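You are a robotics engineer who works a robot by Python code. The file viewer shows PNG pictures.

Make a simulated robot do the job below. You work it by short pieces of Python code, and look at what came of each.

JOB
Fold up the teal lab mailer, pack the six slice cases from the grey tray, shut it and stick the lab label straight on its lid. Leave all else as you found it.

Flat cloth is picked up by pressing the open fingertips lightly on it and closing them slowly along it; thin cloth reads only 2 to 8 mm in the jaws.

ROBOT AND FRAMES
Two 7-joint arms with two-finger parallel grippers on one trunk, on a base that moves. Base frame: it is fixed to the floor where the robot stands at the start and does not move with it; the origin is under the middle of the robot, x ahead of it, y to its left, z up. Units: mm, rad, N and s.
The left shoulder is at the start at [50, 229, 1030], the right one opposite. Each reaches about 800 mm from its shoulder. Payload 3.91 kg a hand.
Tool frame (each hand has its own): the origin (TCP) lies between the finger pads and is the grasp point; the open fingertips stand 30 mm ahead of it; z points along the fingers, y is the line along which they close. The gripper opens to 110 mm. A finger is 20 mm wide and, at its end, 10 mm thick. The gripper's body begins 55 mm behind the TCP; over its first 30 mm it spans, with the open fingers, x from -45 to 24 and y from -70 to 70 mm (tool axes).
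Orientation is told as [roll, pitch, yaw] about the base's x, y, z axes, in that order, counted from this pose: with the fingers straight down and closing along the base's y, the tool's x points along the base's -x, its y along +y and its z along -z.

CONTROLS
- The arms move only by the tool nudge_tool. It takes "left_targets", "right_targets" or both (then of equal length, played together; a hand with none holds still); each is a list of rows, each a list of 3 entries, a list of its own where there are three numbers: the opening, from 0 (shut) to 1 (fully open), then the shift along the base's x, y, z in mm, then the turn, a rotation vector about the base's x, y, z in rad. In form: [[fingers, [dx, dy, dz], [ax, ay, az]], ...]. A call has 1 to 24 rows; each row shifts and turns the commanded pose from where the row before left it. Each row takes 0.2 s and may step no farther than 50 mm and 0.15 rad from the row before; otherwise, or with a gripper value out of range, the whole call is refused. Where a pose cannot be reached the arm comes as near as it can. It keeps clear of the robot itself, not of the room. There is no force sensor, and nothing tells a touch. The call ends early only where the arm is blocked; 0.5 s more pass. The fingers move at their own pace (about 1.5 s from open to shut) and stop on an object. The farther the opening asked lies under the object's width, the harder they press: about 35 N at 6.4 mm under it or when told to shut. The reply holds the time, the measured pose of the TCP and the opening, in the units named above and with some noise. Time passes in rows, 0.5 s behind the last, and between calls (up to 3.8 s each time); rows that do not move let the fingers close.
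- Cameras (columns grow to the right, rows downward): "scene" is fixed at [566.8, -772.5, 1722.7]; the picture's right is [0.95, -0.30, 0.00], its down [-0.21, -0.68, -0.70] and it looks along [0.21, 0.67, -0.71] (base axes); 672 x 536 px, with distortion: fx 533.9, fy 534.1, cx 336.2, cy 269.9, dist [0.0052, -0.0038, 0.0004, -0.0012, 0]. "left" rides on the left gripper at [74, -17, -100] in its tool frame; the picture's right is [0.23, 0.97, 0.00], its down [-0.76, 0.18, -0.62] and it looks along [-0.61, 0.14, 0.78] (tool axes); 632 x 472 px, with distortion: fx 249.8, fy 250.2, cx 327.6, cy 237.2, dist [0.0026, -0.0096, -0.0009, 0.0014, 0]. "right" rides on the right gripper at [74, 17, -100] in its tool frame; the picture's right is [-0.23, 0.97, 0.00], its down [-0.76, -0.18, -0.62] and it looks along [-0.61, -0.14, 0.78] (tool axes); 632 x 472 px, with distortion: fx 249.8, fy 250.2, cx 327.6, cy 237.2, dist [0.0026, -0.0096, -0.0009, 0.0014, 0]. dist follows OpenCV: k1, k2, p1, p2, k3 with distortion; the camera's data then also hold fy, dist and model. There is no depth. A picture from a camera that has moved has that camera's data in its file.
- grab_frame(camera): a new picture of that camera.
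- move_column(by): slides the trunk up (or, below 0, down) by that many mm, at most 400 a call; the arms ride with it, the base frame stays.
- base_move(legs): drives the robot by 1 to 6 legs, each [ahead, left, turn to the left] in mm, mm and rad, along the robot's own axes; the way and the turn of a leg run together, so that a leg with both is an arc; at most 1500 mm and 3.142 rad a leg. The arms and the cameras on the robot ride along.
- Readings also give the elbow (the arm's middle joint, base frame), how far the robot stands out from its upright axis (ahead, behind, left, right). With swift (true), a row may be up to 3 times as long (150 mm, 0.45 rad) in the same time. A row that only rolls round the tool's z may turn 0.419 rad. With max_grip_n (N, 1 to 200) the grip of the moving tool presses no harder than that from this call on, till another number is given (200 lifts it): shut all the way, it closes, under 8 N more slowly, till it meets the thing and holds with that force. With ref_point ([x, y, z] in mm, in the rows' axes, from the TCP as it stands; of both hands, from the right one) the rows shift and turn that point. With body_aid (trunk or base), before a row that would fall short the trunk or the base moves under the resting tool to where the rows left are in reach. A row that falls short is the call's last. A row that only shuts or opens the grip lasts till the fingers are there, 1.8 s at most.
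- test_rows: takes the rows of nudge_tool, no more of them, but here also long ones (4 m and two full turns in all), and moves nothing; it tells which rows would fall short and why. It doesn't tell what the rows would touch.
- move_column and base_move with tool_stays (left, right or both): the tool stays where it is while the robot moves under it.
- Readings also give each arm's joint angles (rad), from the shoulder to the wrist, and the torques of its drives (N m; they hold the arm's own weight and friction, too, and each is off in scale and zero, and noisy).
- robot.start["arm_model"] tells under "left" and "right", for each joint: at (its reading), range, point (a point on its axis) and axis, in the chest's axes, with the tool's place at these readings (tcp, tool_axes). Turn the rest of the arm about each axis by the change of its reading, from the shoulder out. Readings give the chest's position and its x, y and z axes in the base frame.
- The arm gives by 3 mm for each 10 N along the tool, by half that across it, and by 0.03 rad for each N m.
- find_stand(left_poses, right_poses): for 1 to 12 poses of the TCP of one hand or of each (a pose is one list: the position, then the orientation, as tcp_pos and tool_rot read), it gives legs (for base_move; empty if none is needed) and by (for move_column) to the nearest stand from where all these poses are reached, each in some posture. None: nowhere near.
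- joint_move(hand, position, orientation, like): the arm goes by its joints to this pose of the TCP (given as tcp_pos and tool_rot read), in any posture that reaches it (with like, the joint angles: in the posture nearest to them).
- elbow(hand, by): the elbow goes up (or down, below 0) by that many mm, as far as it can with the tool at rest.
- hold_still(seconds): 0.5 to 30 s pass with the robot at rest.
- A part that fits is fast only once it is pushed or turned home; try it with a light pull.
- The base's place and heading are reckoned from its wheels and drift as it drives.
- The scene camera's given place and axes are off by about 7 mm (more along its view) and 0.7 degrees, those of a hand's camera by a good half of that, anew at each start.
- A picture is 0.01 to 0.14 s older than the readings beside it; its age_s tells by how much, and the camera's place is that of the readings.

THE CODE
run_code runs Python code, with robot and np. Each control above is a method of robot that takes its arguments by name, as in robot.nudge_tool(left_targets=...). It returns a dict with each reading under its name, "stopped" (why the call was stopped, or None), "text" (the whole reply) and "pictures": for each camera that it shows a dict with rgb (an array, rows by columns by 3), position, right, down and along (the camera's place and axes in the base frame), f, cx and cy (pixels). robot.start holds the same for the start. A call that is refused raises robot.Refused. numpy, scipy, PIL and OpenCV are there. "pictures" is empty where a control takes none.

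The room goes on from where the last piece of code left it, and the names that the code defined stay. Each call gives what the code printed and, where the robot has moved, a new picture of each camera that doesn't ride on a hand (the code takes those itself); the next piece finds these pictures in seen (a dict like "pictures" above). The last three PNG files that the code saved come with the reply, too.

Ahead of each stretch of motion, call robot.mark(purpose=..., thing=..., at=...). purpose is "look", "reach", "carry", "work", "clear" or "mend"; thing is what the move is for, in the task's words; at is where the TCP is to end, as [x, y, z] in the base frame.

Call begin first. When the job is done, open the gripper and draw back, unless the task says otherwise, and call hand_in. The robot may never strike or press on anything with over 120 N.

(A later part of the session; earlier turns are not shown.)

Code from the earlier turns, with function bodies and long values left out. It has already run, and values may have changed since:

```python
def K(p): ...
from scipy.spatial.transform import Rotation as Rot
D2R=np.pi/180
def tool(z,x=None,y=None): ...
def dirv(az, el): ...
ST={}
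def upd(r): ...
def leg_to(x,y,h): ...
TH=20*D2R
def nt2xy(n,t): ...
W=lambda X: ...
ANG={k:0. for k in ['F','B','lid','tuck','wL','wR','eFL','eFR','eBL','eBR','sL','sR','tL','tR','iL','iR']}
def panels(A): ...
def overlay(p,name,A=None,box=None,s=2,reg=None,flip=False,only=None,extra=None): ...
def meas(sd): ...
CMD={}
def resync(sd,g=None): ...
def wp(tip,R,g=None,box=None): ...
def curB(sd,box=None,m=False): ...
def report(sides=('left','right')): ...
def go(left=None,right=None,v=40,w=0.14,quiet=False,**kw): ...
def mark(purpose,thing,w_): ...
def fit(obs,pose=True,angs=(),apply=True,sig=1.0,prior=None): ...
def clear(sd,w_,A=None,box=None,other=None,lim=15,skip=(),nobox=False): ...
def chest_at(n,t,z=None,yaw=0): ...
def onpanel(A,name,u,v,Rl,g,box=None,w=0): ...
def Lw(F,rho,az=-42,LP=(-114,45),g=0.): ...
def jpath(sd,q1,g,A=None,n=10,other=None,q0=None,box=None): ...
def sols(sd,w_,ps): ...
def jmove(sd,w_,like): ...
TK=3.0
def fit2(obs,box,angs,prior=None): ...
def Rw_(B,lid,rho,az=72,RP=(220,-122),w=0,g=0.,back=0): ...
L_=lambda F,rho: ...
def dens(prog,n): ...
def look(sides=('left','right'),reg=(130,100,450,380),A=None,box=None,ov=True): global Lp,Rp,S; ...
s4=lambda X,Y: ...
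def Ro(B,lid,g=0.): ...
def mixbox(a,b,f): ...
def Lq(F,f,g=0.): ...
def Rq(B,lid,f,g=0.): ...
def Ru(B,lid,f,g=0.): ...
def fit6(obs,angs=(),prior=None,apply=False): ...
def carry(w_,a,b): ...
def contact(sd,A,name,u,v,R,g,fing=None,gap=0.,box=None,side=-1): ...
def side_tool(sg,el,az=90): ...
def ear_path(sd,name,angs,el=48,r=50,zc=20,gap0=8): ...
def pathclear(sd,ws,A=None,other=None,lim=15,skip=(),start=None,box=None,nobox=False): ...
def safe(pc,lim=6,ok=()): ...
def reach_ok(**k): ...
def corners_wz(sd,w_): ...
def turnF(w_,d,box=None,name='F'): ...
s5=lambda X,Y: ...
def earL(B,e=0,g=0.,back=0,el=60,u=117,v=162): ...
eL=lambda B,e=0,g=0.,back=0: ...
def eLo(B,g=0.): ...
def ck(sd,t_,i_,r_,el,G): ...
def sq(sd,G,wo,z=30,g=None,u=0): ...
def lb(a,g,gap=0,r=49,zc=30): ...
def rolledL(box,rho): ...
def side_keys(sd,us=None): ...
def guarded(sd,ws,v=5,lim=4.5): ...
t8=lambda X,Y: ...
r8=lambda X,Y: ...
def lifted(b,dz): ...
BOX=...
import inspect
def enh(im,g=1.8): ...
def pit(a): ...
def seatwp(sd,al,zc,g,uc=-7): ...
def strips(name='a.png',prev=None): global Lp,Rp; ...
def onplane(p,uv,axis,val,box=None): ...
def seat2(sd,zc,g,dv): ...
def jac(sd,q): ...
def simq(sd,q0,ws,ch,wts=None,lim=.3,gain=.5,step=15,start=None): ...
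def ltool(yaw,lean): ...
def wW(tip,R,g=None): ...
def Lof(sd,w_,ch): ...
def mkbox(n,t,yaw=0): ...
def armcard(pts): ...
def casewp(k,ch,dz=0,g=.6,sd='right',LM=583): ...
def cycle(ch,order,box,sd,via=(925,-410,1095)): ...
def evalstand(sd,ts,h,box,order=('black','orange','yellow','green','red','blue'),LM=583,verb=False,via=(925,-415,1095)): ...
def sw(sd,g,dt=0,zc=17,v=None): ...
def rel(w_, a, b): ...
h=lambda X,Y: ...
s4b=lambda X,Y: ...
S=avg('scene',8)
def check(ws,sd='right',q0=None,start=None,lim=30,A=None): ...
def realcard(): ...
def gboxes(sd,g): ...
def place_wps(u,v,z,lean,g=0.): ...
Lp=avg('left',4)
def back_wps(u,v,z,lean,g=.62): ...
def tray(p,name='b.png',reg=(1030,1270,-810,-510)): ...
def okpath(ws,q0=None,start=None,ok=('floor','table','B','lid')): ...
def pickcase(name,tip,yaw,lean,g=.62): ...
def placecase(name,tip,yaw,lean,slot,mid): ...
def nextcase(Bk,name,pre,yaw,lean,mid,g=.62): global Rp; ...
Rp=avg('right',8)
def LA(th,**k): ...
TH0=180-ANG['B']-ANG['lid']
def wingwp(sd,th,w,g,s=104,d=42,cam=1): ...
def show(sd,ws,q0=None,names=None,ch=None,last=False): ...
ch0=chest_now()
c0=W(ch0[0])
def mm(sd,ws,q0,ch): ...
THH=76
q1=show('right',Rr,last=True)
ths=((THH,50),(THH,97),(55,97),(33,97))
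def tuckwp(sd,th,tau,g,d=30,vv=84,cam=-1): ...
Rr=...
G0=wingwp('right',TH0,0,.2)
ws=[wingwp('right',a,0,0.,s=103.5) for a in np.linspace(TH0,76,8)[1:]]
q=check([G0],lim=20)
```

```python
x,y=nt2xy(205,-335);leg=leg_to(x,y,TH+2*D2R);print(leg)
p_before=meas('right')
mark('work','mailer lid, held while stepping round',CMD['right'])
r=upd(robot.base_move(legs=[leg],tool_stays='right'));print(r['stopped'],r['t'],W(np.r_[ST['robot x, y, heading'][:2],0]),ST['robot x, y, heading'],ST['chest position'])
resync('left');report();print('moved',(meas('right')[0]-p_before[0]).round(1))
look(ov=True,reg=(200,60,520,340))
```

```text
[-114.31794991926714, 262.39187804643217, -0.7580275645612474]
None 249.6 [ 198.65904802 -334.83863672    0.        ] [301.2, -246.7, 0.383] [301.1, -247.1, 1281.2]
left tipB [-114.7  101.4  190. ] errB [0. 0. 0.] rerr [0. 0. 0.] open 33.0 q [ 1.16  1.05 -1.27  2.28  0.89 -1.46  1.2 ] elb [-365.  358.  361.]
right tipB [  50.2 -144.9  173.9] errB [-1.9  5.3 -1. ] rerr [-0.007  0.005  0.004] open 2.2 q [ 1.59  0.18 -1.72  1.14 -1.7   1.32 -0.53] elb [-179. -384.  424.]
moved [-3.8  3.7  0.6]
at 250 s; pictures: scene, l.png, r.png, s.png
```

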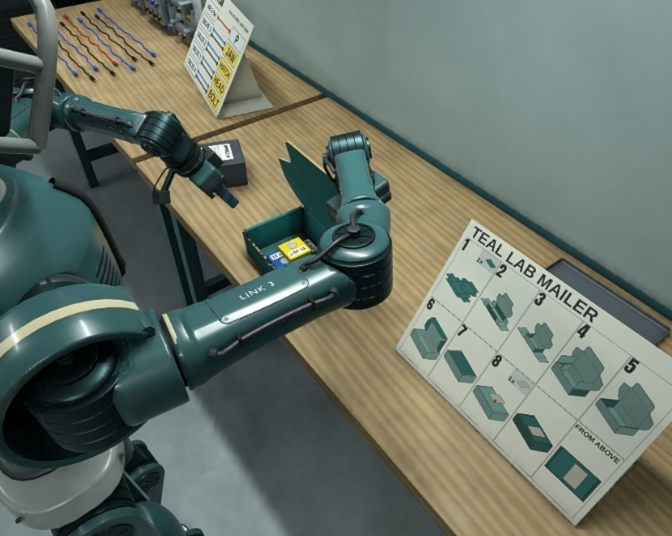

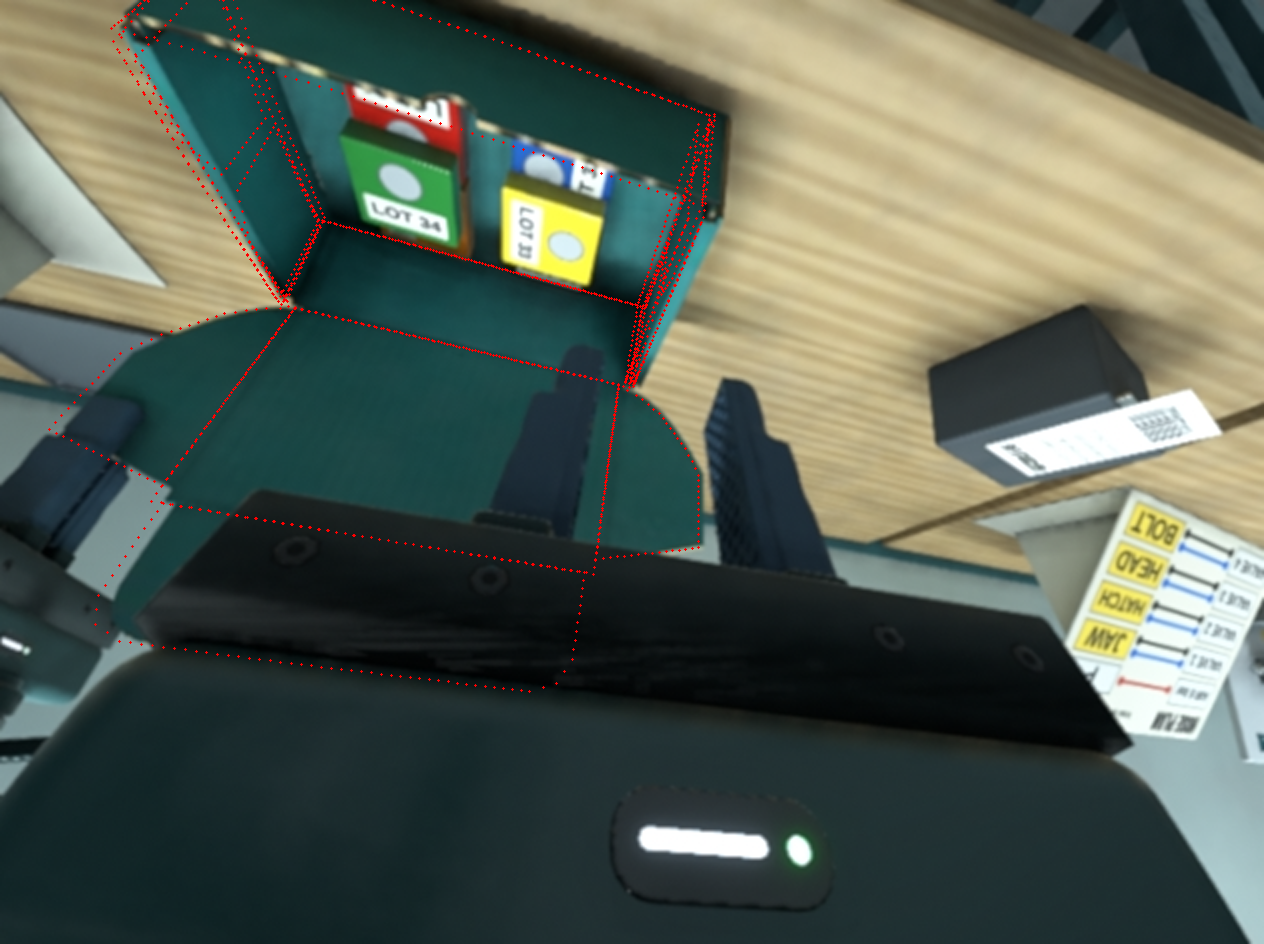

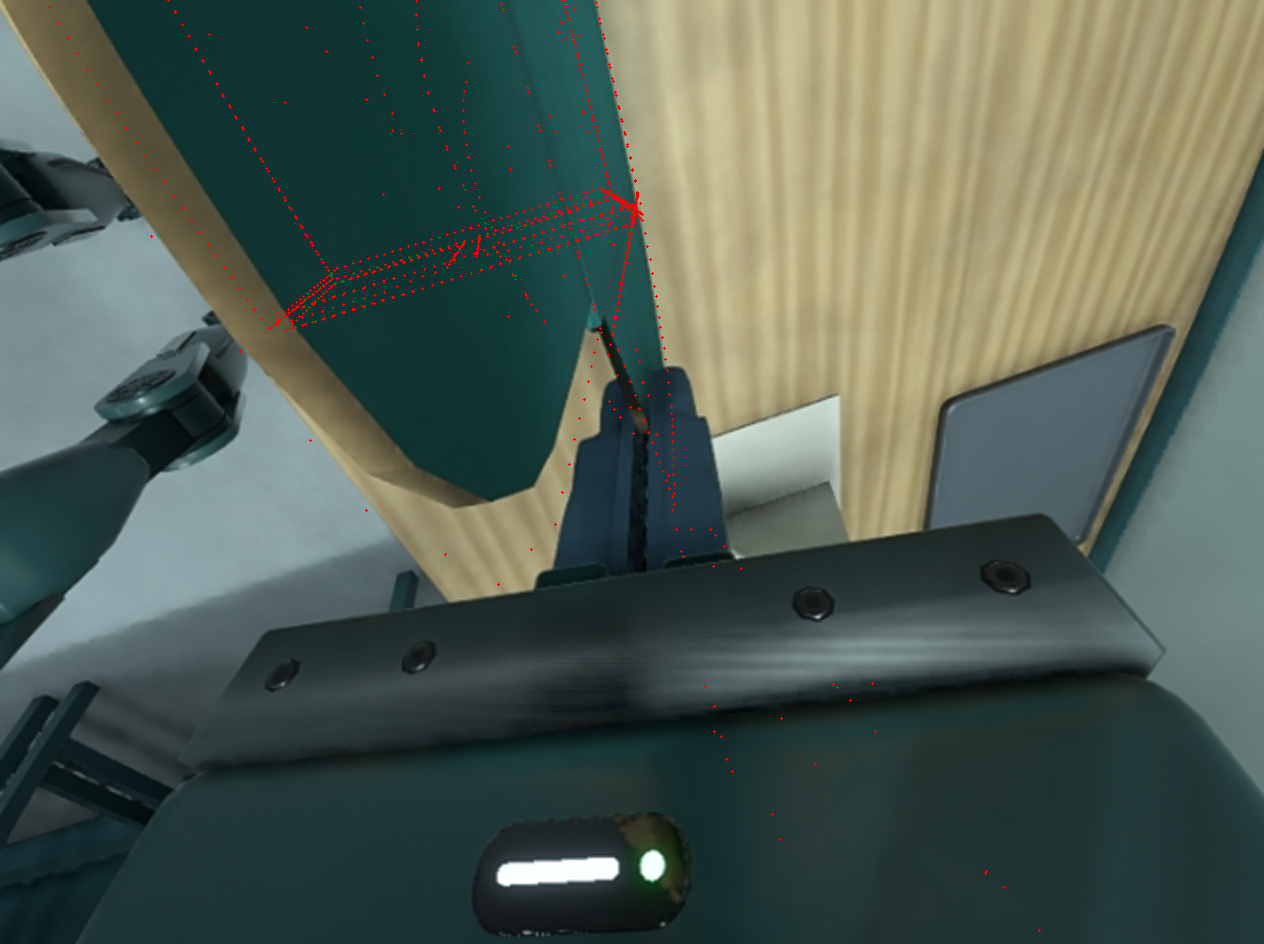

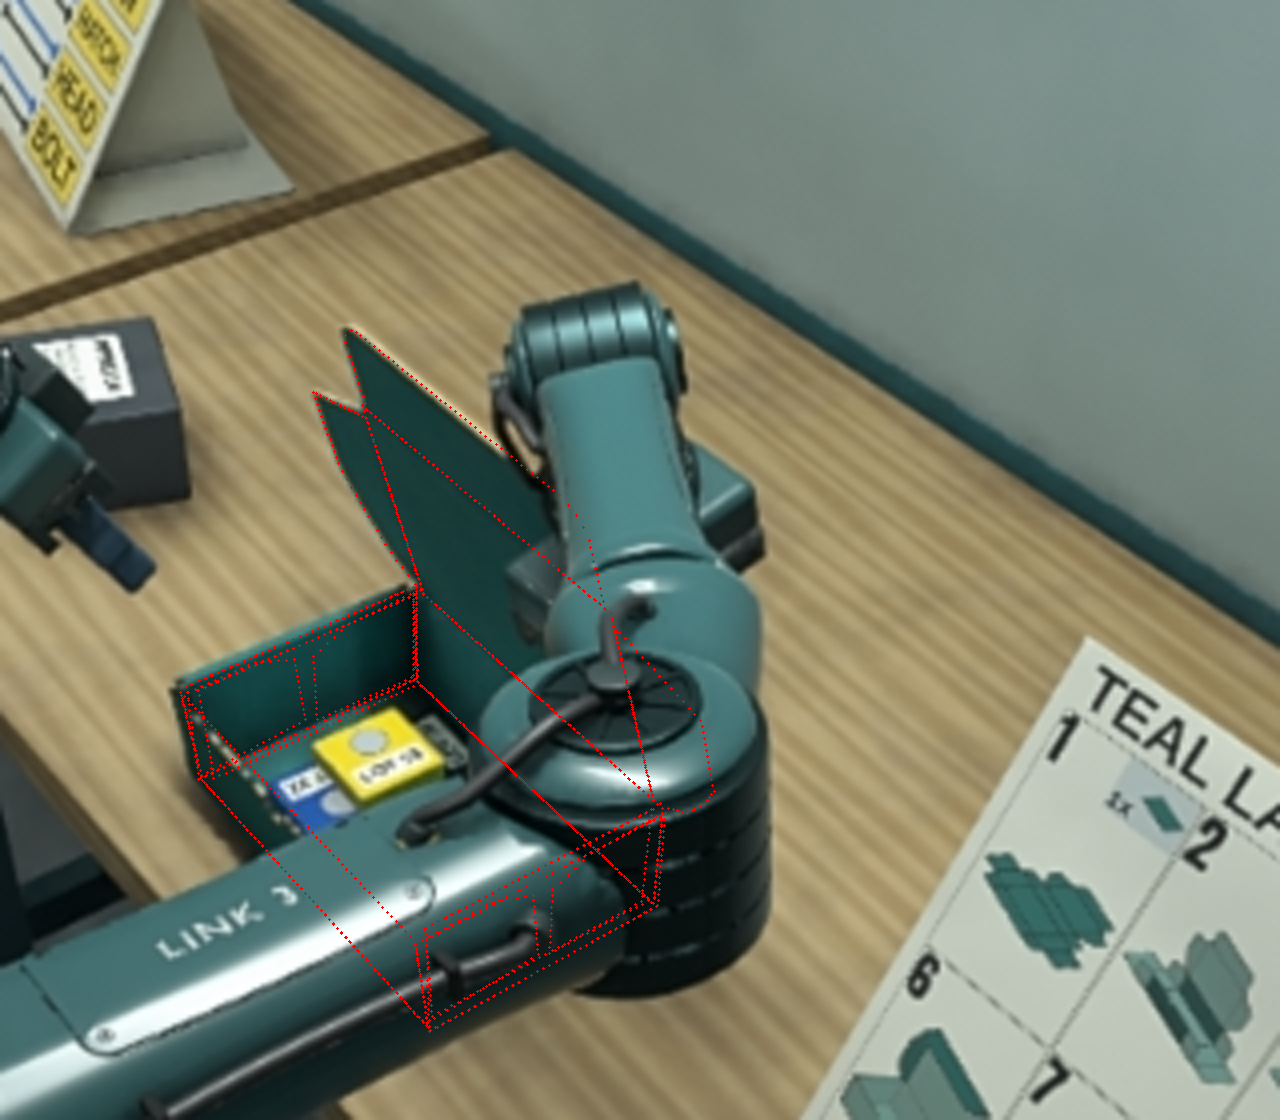

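```python
s4c=lambda X,Y:np.array([200+X/4-.5,60+Y/4-.5])
resync('right')
obs=[(Lp,'sL',(77,190,-1.3),h(642,384)),(Lp,'sL',(-77,190,-1.3),h(723,218)),(Lp,'sL',(-77,118.5,-1.3),h(732,118)),(Lp,'sR',(-77,-190,-1.3),h(122,25)),(Lp,'floor',(74.7,-110,1.3),h(326,222)),
 (Lp,'wL',(270,170),h(702,547)),(Lp,'lid',(298,-108),h(171,495)),(Rp,'lid',(298,-108),h(593,327)),(S,'wL',(270,170),s4c(315,394)),(S,'sL',(-77,190,-1.3),s4c(171,690)),(Lp,'F',(-147.5,116),h(712,207))]
fit(obs,angs=('lid','F'))
def inpanel(sd,name,A=None):
    T=panels(A or ANG)[name][0];t,R=curB(sd,m=True);return (np.linalg.inv(T)@np.r_[t,1])[:3]-[149,0,TK/2],T[:3,:3].T@R
t,R=inpanel('right','wR');print(t.round(1),Rot.from_matrix(R@tool([-1,0,0],x=[0,1,0]).T).as_rotvec().round(3))
overlay(Lp,'l.png',s=3,reg=(0,0,400,330));overlay(Rp,'r.png')
```

```text
res [[0.1, 1.3], [0.0, 0.2], [0.1, -1.3], [-1.0, 2.5], [4.6, -1.6], [2.1, 2.1], [-4.6, 4.8], [0.2, 1.0], [-1.2, -2.1], [1.0, -2.4], [3.2, 0.8]]
box W [ 745.4 -194.6  859.3] yaw -1.14 {'lid': np.float64(13.3), 'F': np.float64(86.1)}
[ 101.6 -150.4   -0.7] [ 0.018 -0.024  0.003]
at 250 s; pictures: l.png, r.png
```

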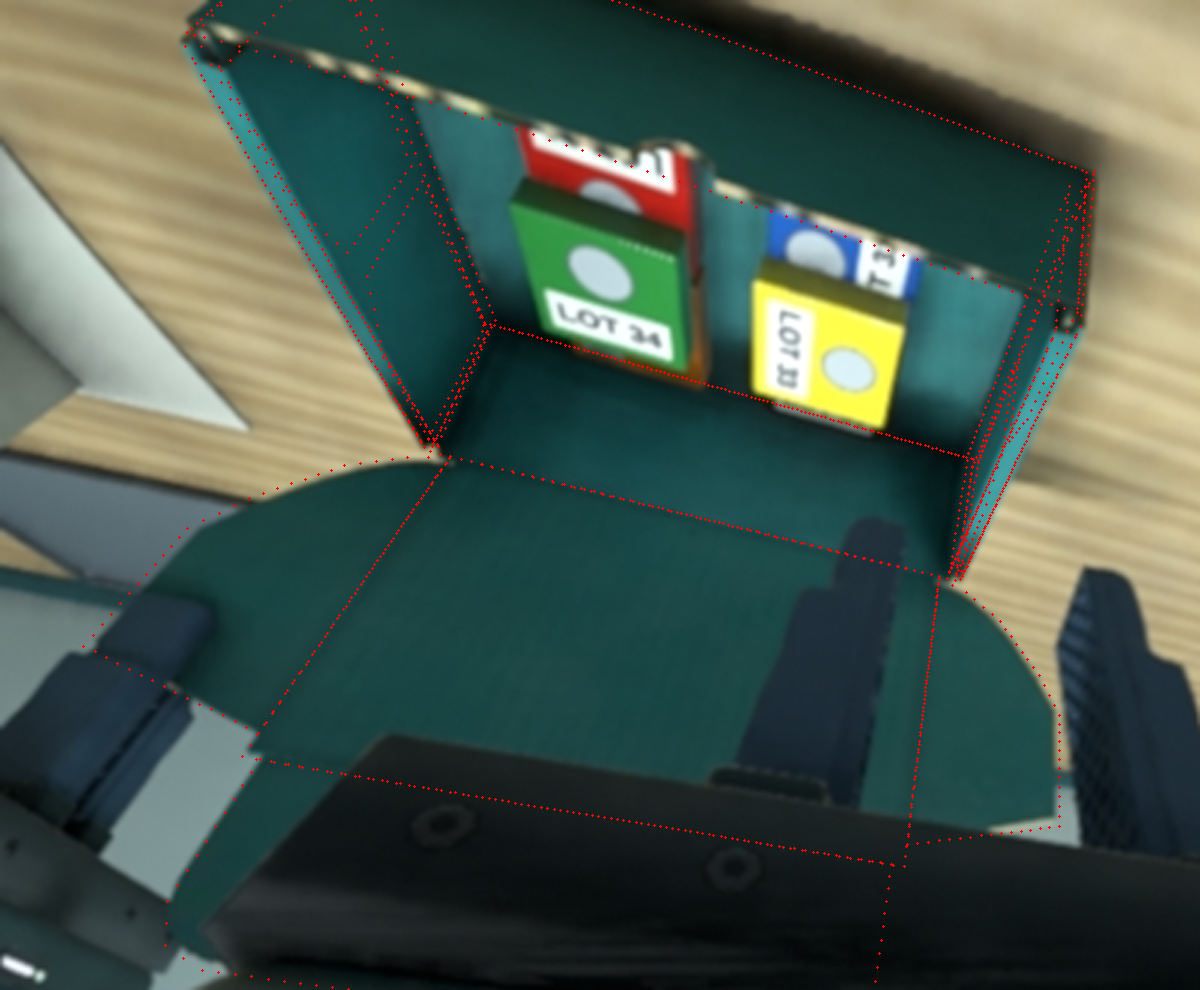

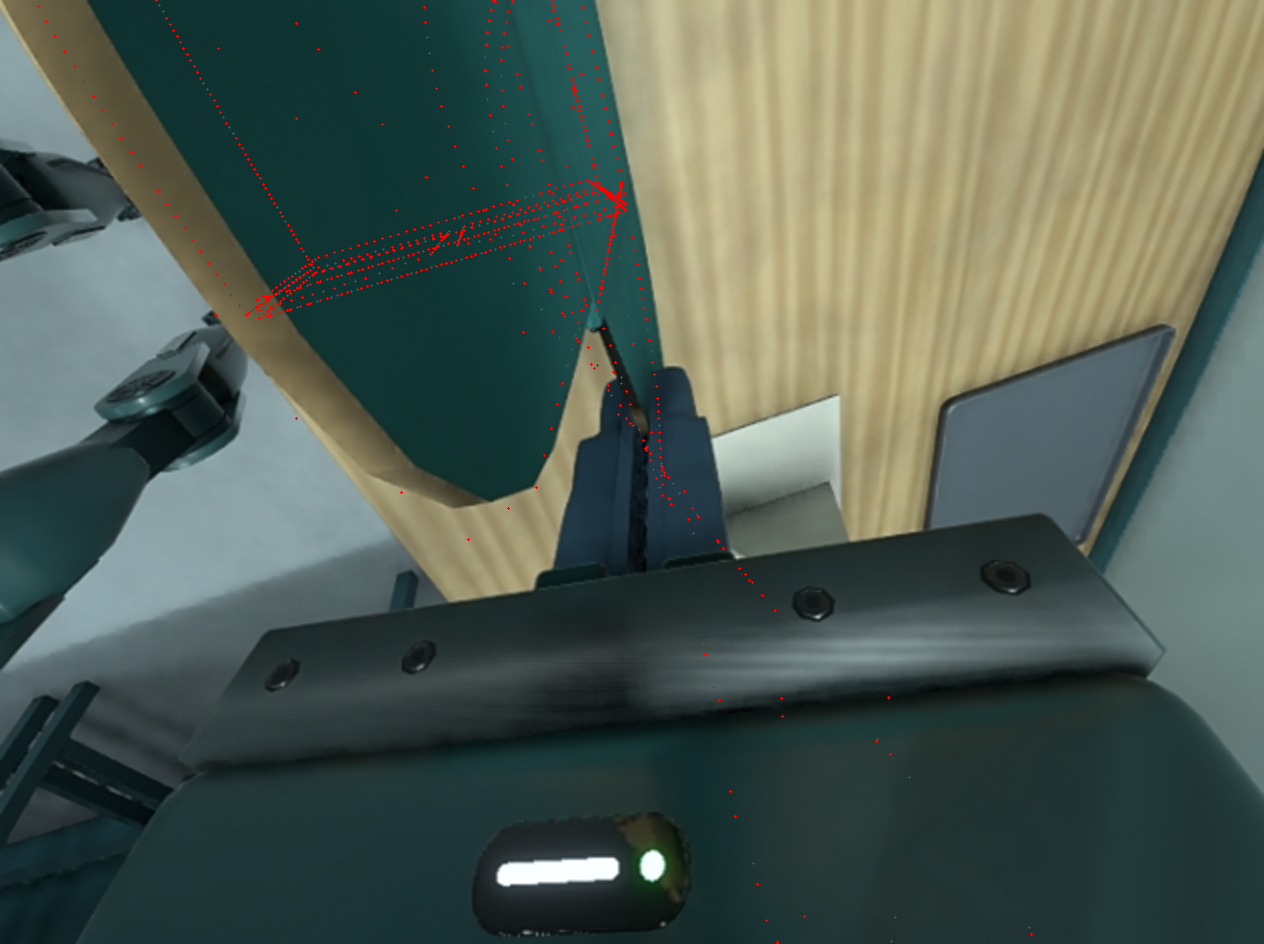

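```python
src=inspect.getsource(panels).replace("hinge((0,g*108),(g,0,0),A['w'+S])","hinge((0,g*106.7),(g,0,0),A['w'+S])");exec(src)
zt=curB('right',m=True)[1][:,2];print('tool angle',np.degrees(np.arctan2(-zt[2],zt[0])))
fit(obs,angs=('lid','F','B'),prior={'B':1.0})
t,R=inpanel('right','wR');print(t.round(1),Rot.from_matrix(R@tool([-1,0,0],x=[0,1,0]).T).as_rotvec().round(3))
TH1=180-ANG['B']-ANG['lid'];print(TH1)
def wl_(th,w,g,s=103): return wingwp('left',th,w,g,s=s,cam=-1)
Lw=[wp([-10,165,235],tool(dirv(0,68),x=[-.5,.9,0]),.3),wl_(TH1,0,.3,s=175),wl_(TH1,0,.3,s=145)]
q=check(Lw,sd='left',lim=40);q=check([wl_(TH1,0,.2)],sd='left',q0=q,start=Lw[-1],lim=25)
for th,w in ((76,20),(76,45),(76,70),(76,97),(60,97),(45,97),(33,97)):
    A=LA(th,wL=w,wR=w);a=wl_(th,w,.02);b=wingwp('right',th,w,.02,s=102)
    print(th,w,'L',clear('left',a,A,other=b,lim=22,skip=('wL',)),'R',clear('right',b,A,lim=22,skip=('wR',)))
```

```text
tool angle 76.30151920902753
res [[-0.2, 1.2], [-0.3, 0.2], [-0.2, -1.3], [-1.5, 2.2], [4.3, -1.8], [1.5, 1.1], [-4.2, 3.1], [0.0, 0.4], [-0.5, -1.7], [1.1, -2.4], [2.9, 0.8]]
box W [ 745.3 -194.9  859.3] yaw -1.2 {'lid': np.float64(20.2), 'F': np.float64(86.1), 'B': np.float64(84.4)}
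[ 103.2 -150.     0.8] [0.019 0.015 0.002]
75.45205862325568
arm-card 450 ik err 0 margin 0.25 q [ 1.46  0.72 -1.37  1.33  1.33 -1.46 -1.04] elb [ 476.   95. 1258.] L 505 {'tuck': (29, 'aux', '18/19'), 'lid': (36, 'f+', '18/19'), 'wL': (22, 'f-', '18/19')}
arm-card 436 ik err 0 margin 0.59 q [ 1.4   0.68 -1.39  1.26  1.3  -1.37 -1.06] elb [ 480.   87. 1242.] L 517 {'tuck': (1, 'aux', '2/3'), 'wL': (11, 'f+', '0/3')}
76 20 L {'tuck': (1, 'aux')} R {'tuck': (10, 'cam')}
76 45 L {'tuck': (0, 'aux')} R {'tuck': (15, 'cam')}
76 70 L {'tuck': (-1, 'aux')} R {'tuck': (17, 'body2')}
76 97 L {'tuck': (-5, 'aux')} R {'tuck': (7, 'body2')}
60 97 L {'tuck': (-5, 'aux')} R {'tuck': (7, 'body2')}
45 97 L {'tuck': (-5, 'aux')} R {'tuck': (7, 'body2')}
33 97 L {'tuck': (-5, 'aux'), 'eFL': (15, 'f+'), 'sL': (14, 'f+'), 'tL': (12, 'f+'), 'iL': (12, 'f+')} R {'tuck': (7, 'body2'), 'eFR': (14, 'f+'), 'sR': (13, 'f+'), 'tR': (11, 'f+'), 'iR': (11, 'f+')}
at 250 s; pictures: none, as the robot has not moved
```

```python
ANG['B']=85.;ANG['lid']=180-76-85.;TH1=76
def wl_(th,w,g,s=102): return wingwp('left',th,w,g,s=s,d=48,cam=-1)
Lw=[wp([-10,170,235],tool(dirv(0,68),x=[-.5,.9,0]),.3),wl_(TH1,0,.3,s=175),wl_(TH1,0,.3,s=145),wl_(TH1,0,.2)]
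check(Lw,sd='left',lim=20)
mark('reach',"mailer lid's left wing",Lw[-1])
go(left=Lw,v=[42,35,25,18]);look(sides=('left',),reg=(200,60,520,340))
```

```text
arm-card 440 ik err 0 margin 0.25 q [ 1.4   0.68 -1.39  1.24  1.31 -1.38 -1.08] elb [ 480.   87. 1242.] L 520 {'tuck': (7, 'aux', '21/22'), 'wL': (11, 'f+', '19/22')}
left tipB [ 59.  155.8 174.2] errB [ 1.4 -0.2  1. ] rerr [-0.001  0.004 -0.007] open 22.1 q [ 1.38  0.68 -1.36  1.23  1.29 -1.4  -1.1 ] elb [-269.  276.  379.]
at 254 s; pictures: scene, l.png, s.png
```

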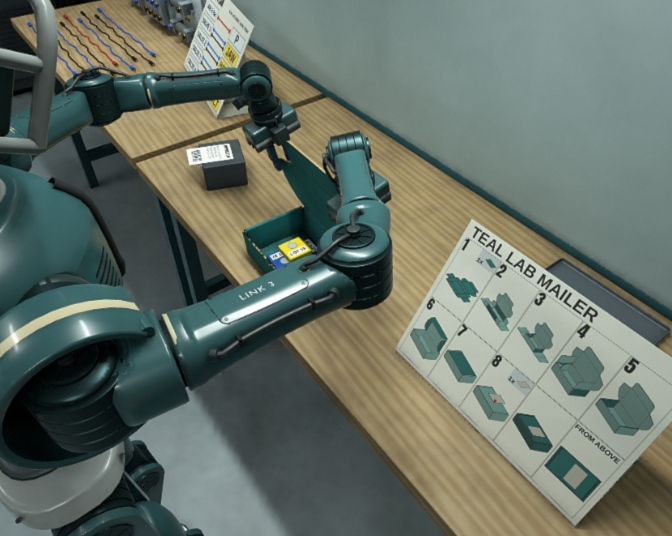

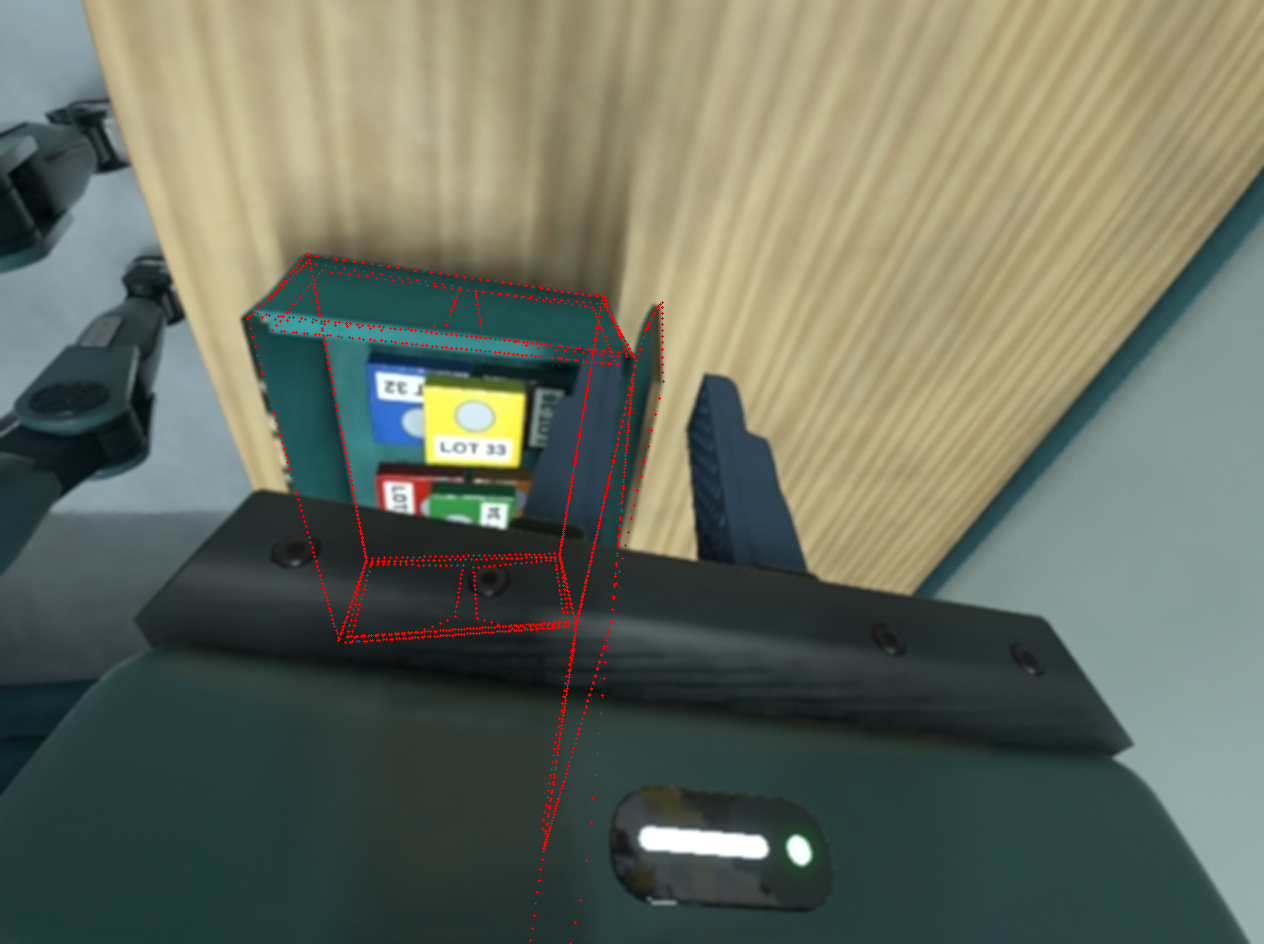

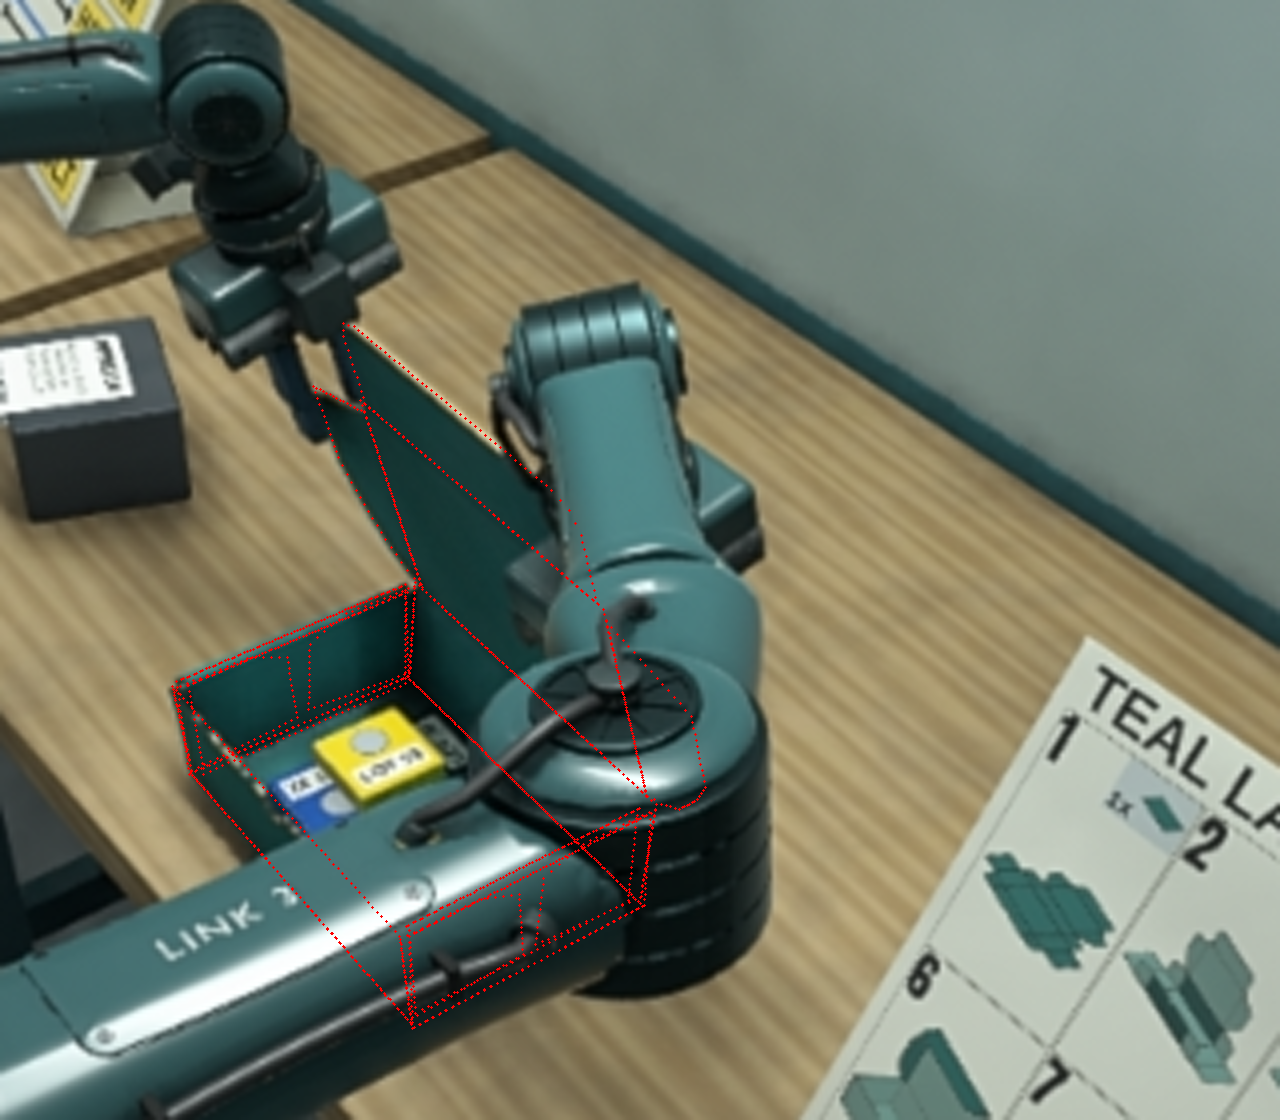

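```python
def rider(sd,name,A0=None):
    "waypoint maker: the tool's commanded pose rides on this panel from now on"
    T0=panels(A0 or ANG)[name][0];t,R=curB(sd);tl=np.linalg.inv(T0)@np.r_[t,1];Rl=T0[:3,:3].T@R
    def f(A,g=0.,back=0.):
        T=panels(A)[name][0];Rn=T[:3,:3]@Rl;return wp((T@tl)[:3]-back*Rn[:,2],Rn,g)
    return f
go(left=[(CMD['left'][0],CMD['left'][1],0.)],max_grip_n=200);assert ST['left_opening']>1
fL=rider('left','wL');fR=rider('right','wR')
As=[LA(76,wL=w,wR=w) for w in np.linspace(0,95,13)[1:]]
Lw=[fL(A) for A in As];Rw=[fR(A) for A in As]
print(reach_ok(left=Lw,right=Rw))
mark('work',"mailer lid's wings",Rw[-1])
go(left=Lw,right=Rw,v=20,w=.145);ANG.update(As[-1])
look(reg=(200,60,520,340))
```

```text
left tipB [ 59.  155.9 173.9] errB [ 1.4 -0.1  0.7] rerr [-0.001  0.004 -0.007] open 1.7 q [ 1.38  0.68 -1.36  1.23  1.29 -1.39 -1.1 ] elb [-270.  276.  378.]
every row is in reach
True
left tipB [ 10.  102.4 162. ] errB [ 0.1 -0.   0.7] rerr [0.001 0.005 0.006] open 1.6 q [ 1.28  0.71 -1.28  1.52  1.19 -1.48  0.8 ] elb [-281.  283.  355.]
right tipB [  15.7 -103.5  164.1] errB [-0.  -1.4  0.4] rerr [-0.001  0.001 -0.005] open 2.2 q [ 1.53  0.11 -1.65  1.23 -1.81  1.39  1.29] elb [-171. -370.  405.]
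at 257 s; pictures: scene, l.png, r.png, s.png
```

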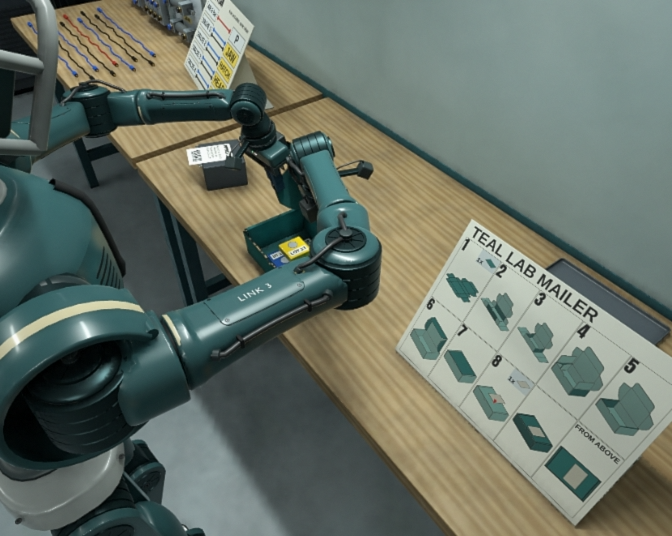

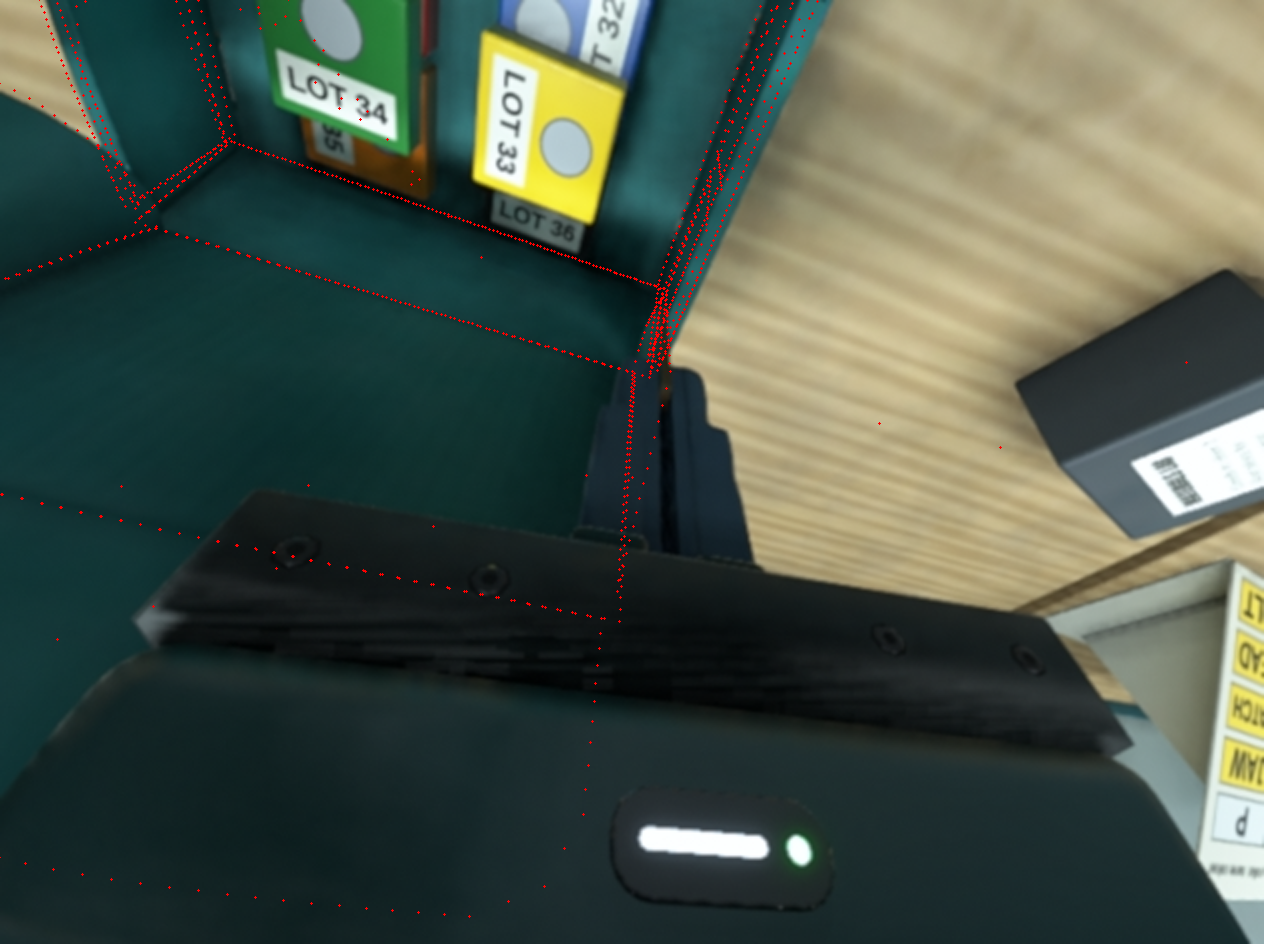

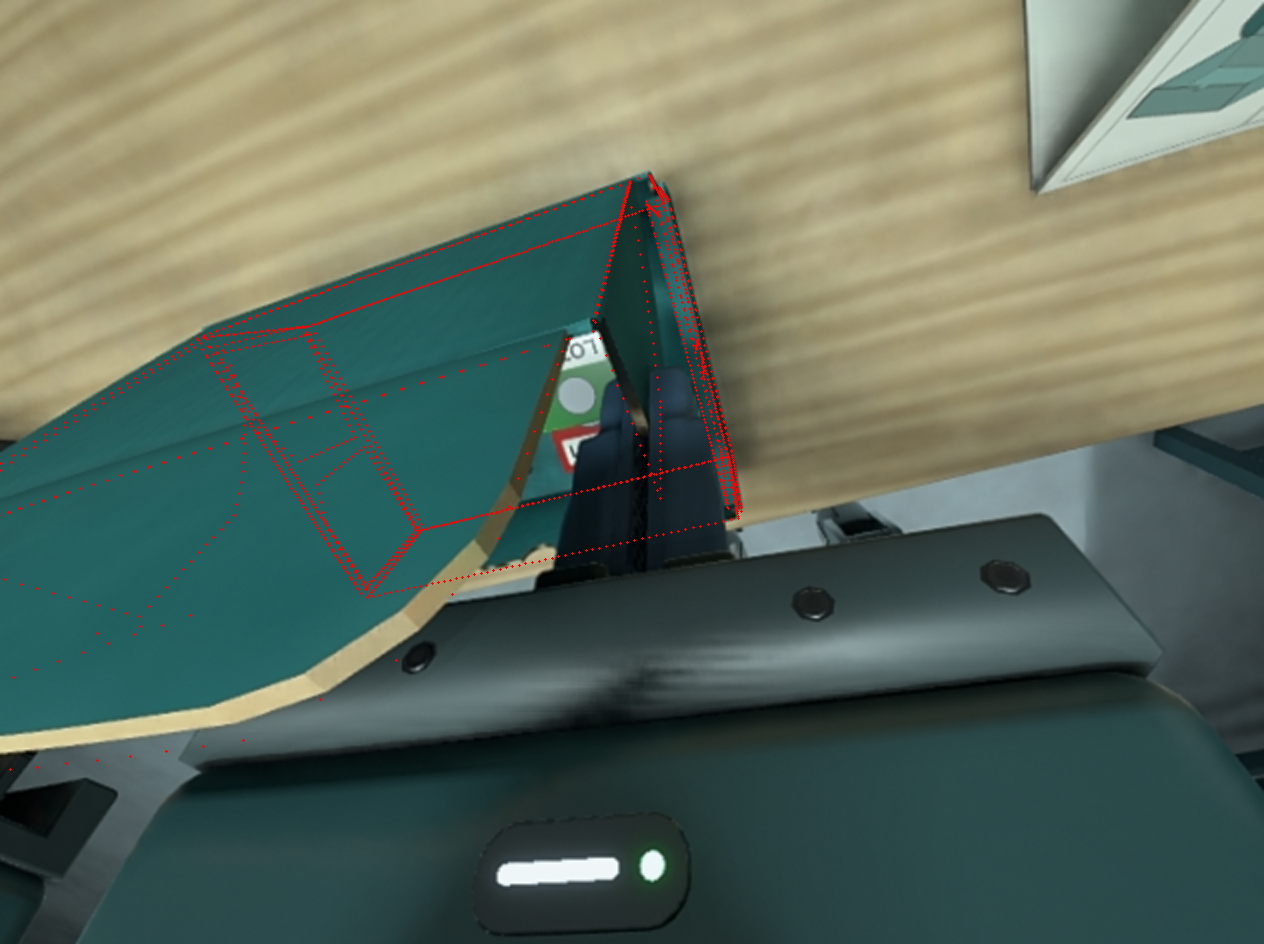

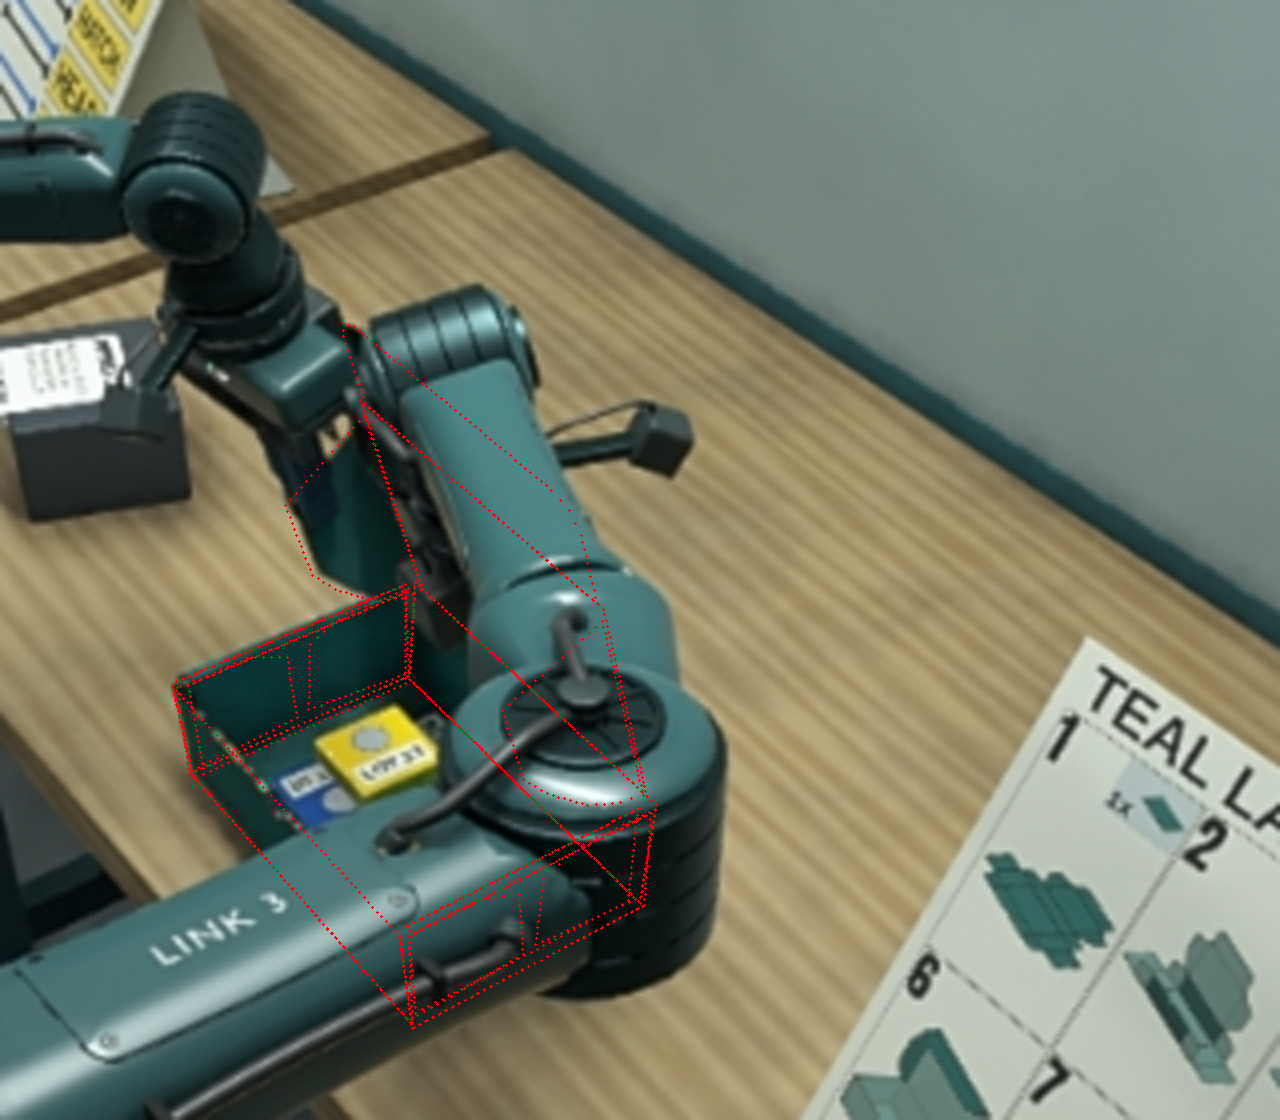

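```python
As=[LA(th,wL=95,wR=95) for th in np.linspace(76,34,9)[1:]]
Lw=[fL(A) for A in As];Rw=[fR(A) for A in As]
print(reach_ok(left=Lw,right=Rw))
mark('work','mailer lid, wings into the box',Rw[-1])
GUARD=9
go(left=Lw[:4],right=Rw[:4],v=20,w=.145);ANG.update(As[3])
if max(np.linalg.norm(meas(k)[0]-CMD[k][0]) for k in ('left','right'))<3.5:
    go(left=Lw[4:],right=Rw[4:],v=20,w=.145);ANG.update(As[-1])
GUARD=15
look(reg=(200,100,520,380))
```

```text
every row is in reach
True
left tipB [-15.5 102.  130.1] errB [ 0.9 -0.5  0.5] rerr [0.    0.003 0.007] open 1.6 q [ 1.06  0.92 -1.32  1.91  0.73 -1.17  1.11] elb [-345.  323.  334.]
right tipB [ -11.7 -103.4  133.9] errB [ 0.2 -1.3  0. ] rerr [-0.004  0.    -0.008] open 2.2 q [ 1.5   0.17 -1.84  1.61 -2.28  1.32  1.77] elb [-171. -390.  399.]
left tipB [-29.  102.8  95.3] errB [0.6 0.4 4.7] rerr [-0.002 -0.002  0.003] open 1.6 q [ 0.76  0.97 -1.33  2.   -0.01 -0.96  1.49] elb [-391.  333.  291.]
right tipB [ -26.5 -104.   100.3] errB [ 0.6 -2.   4.2] rerr [ 0.005  0.005 -0.006] open 2.2 q [ 1.38  0.1  -2.04  1.69 -2.8   1.46  2.12] elb [-176. -371.  358.]
at 260 s; pictures: scene, l.png, r.png, s.png
```

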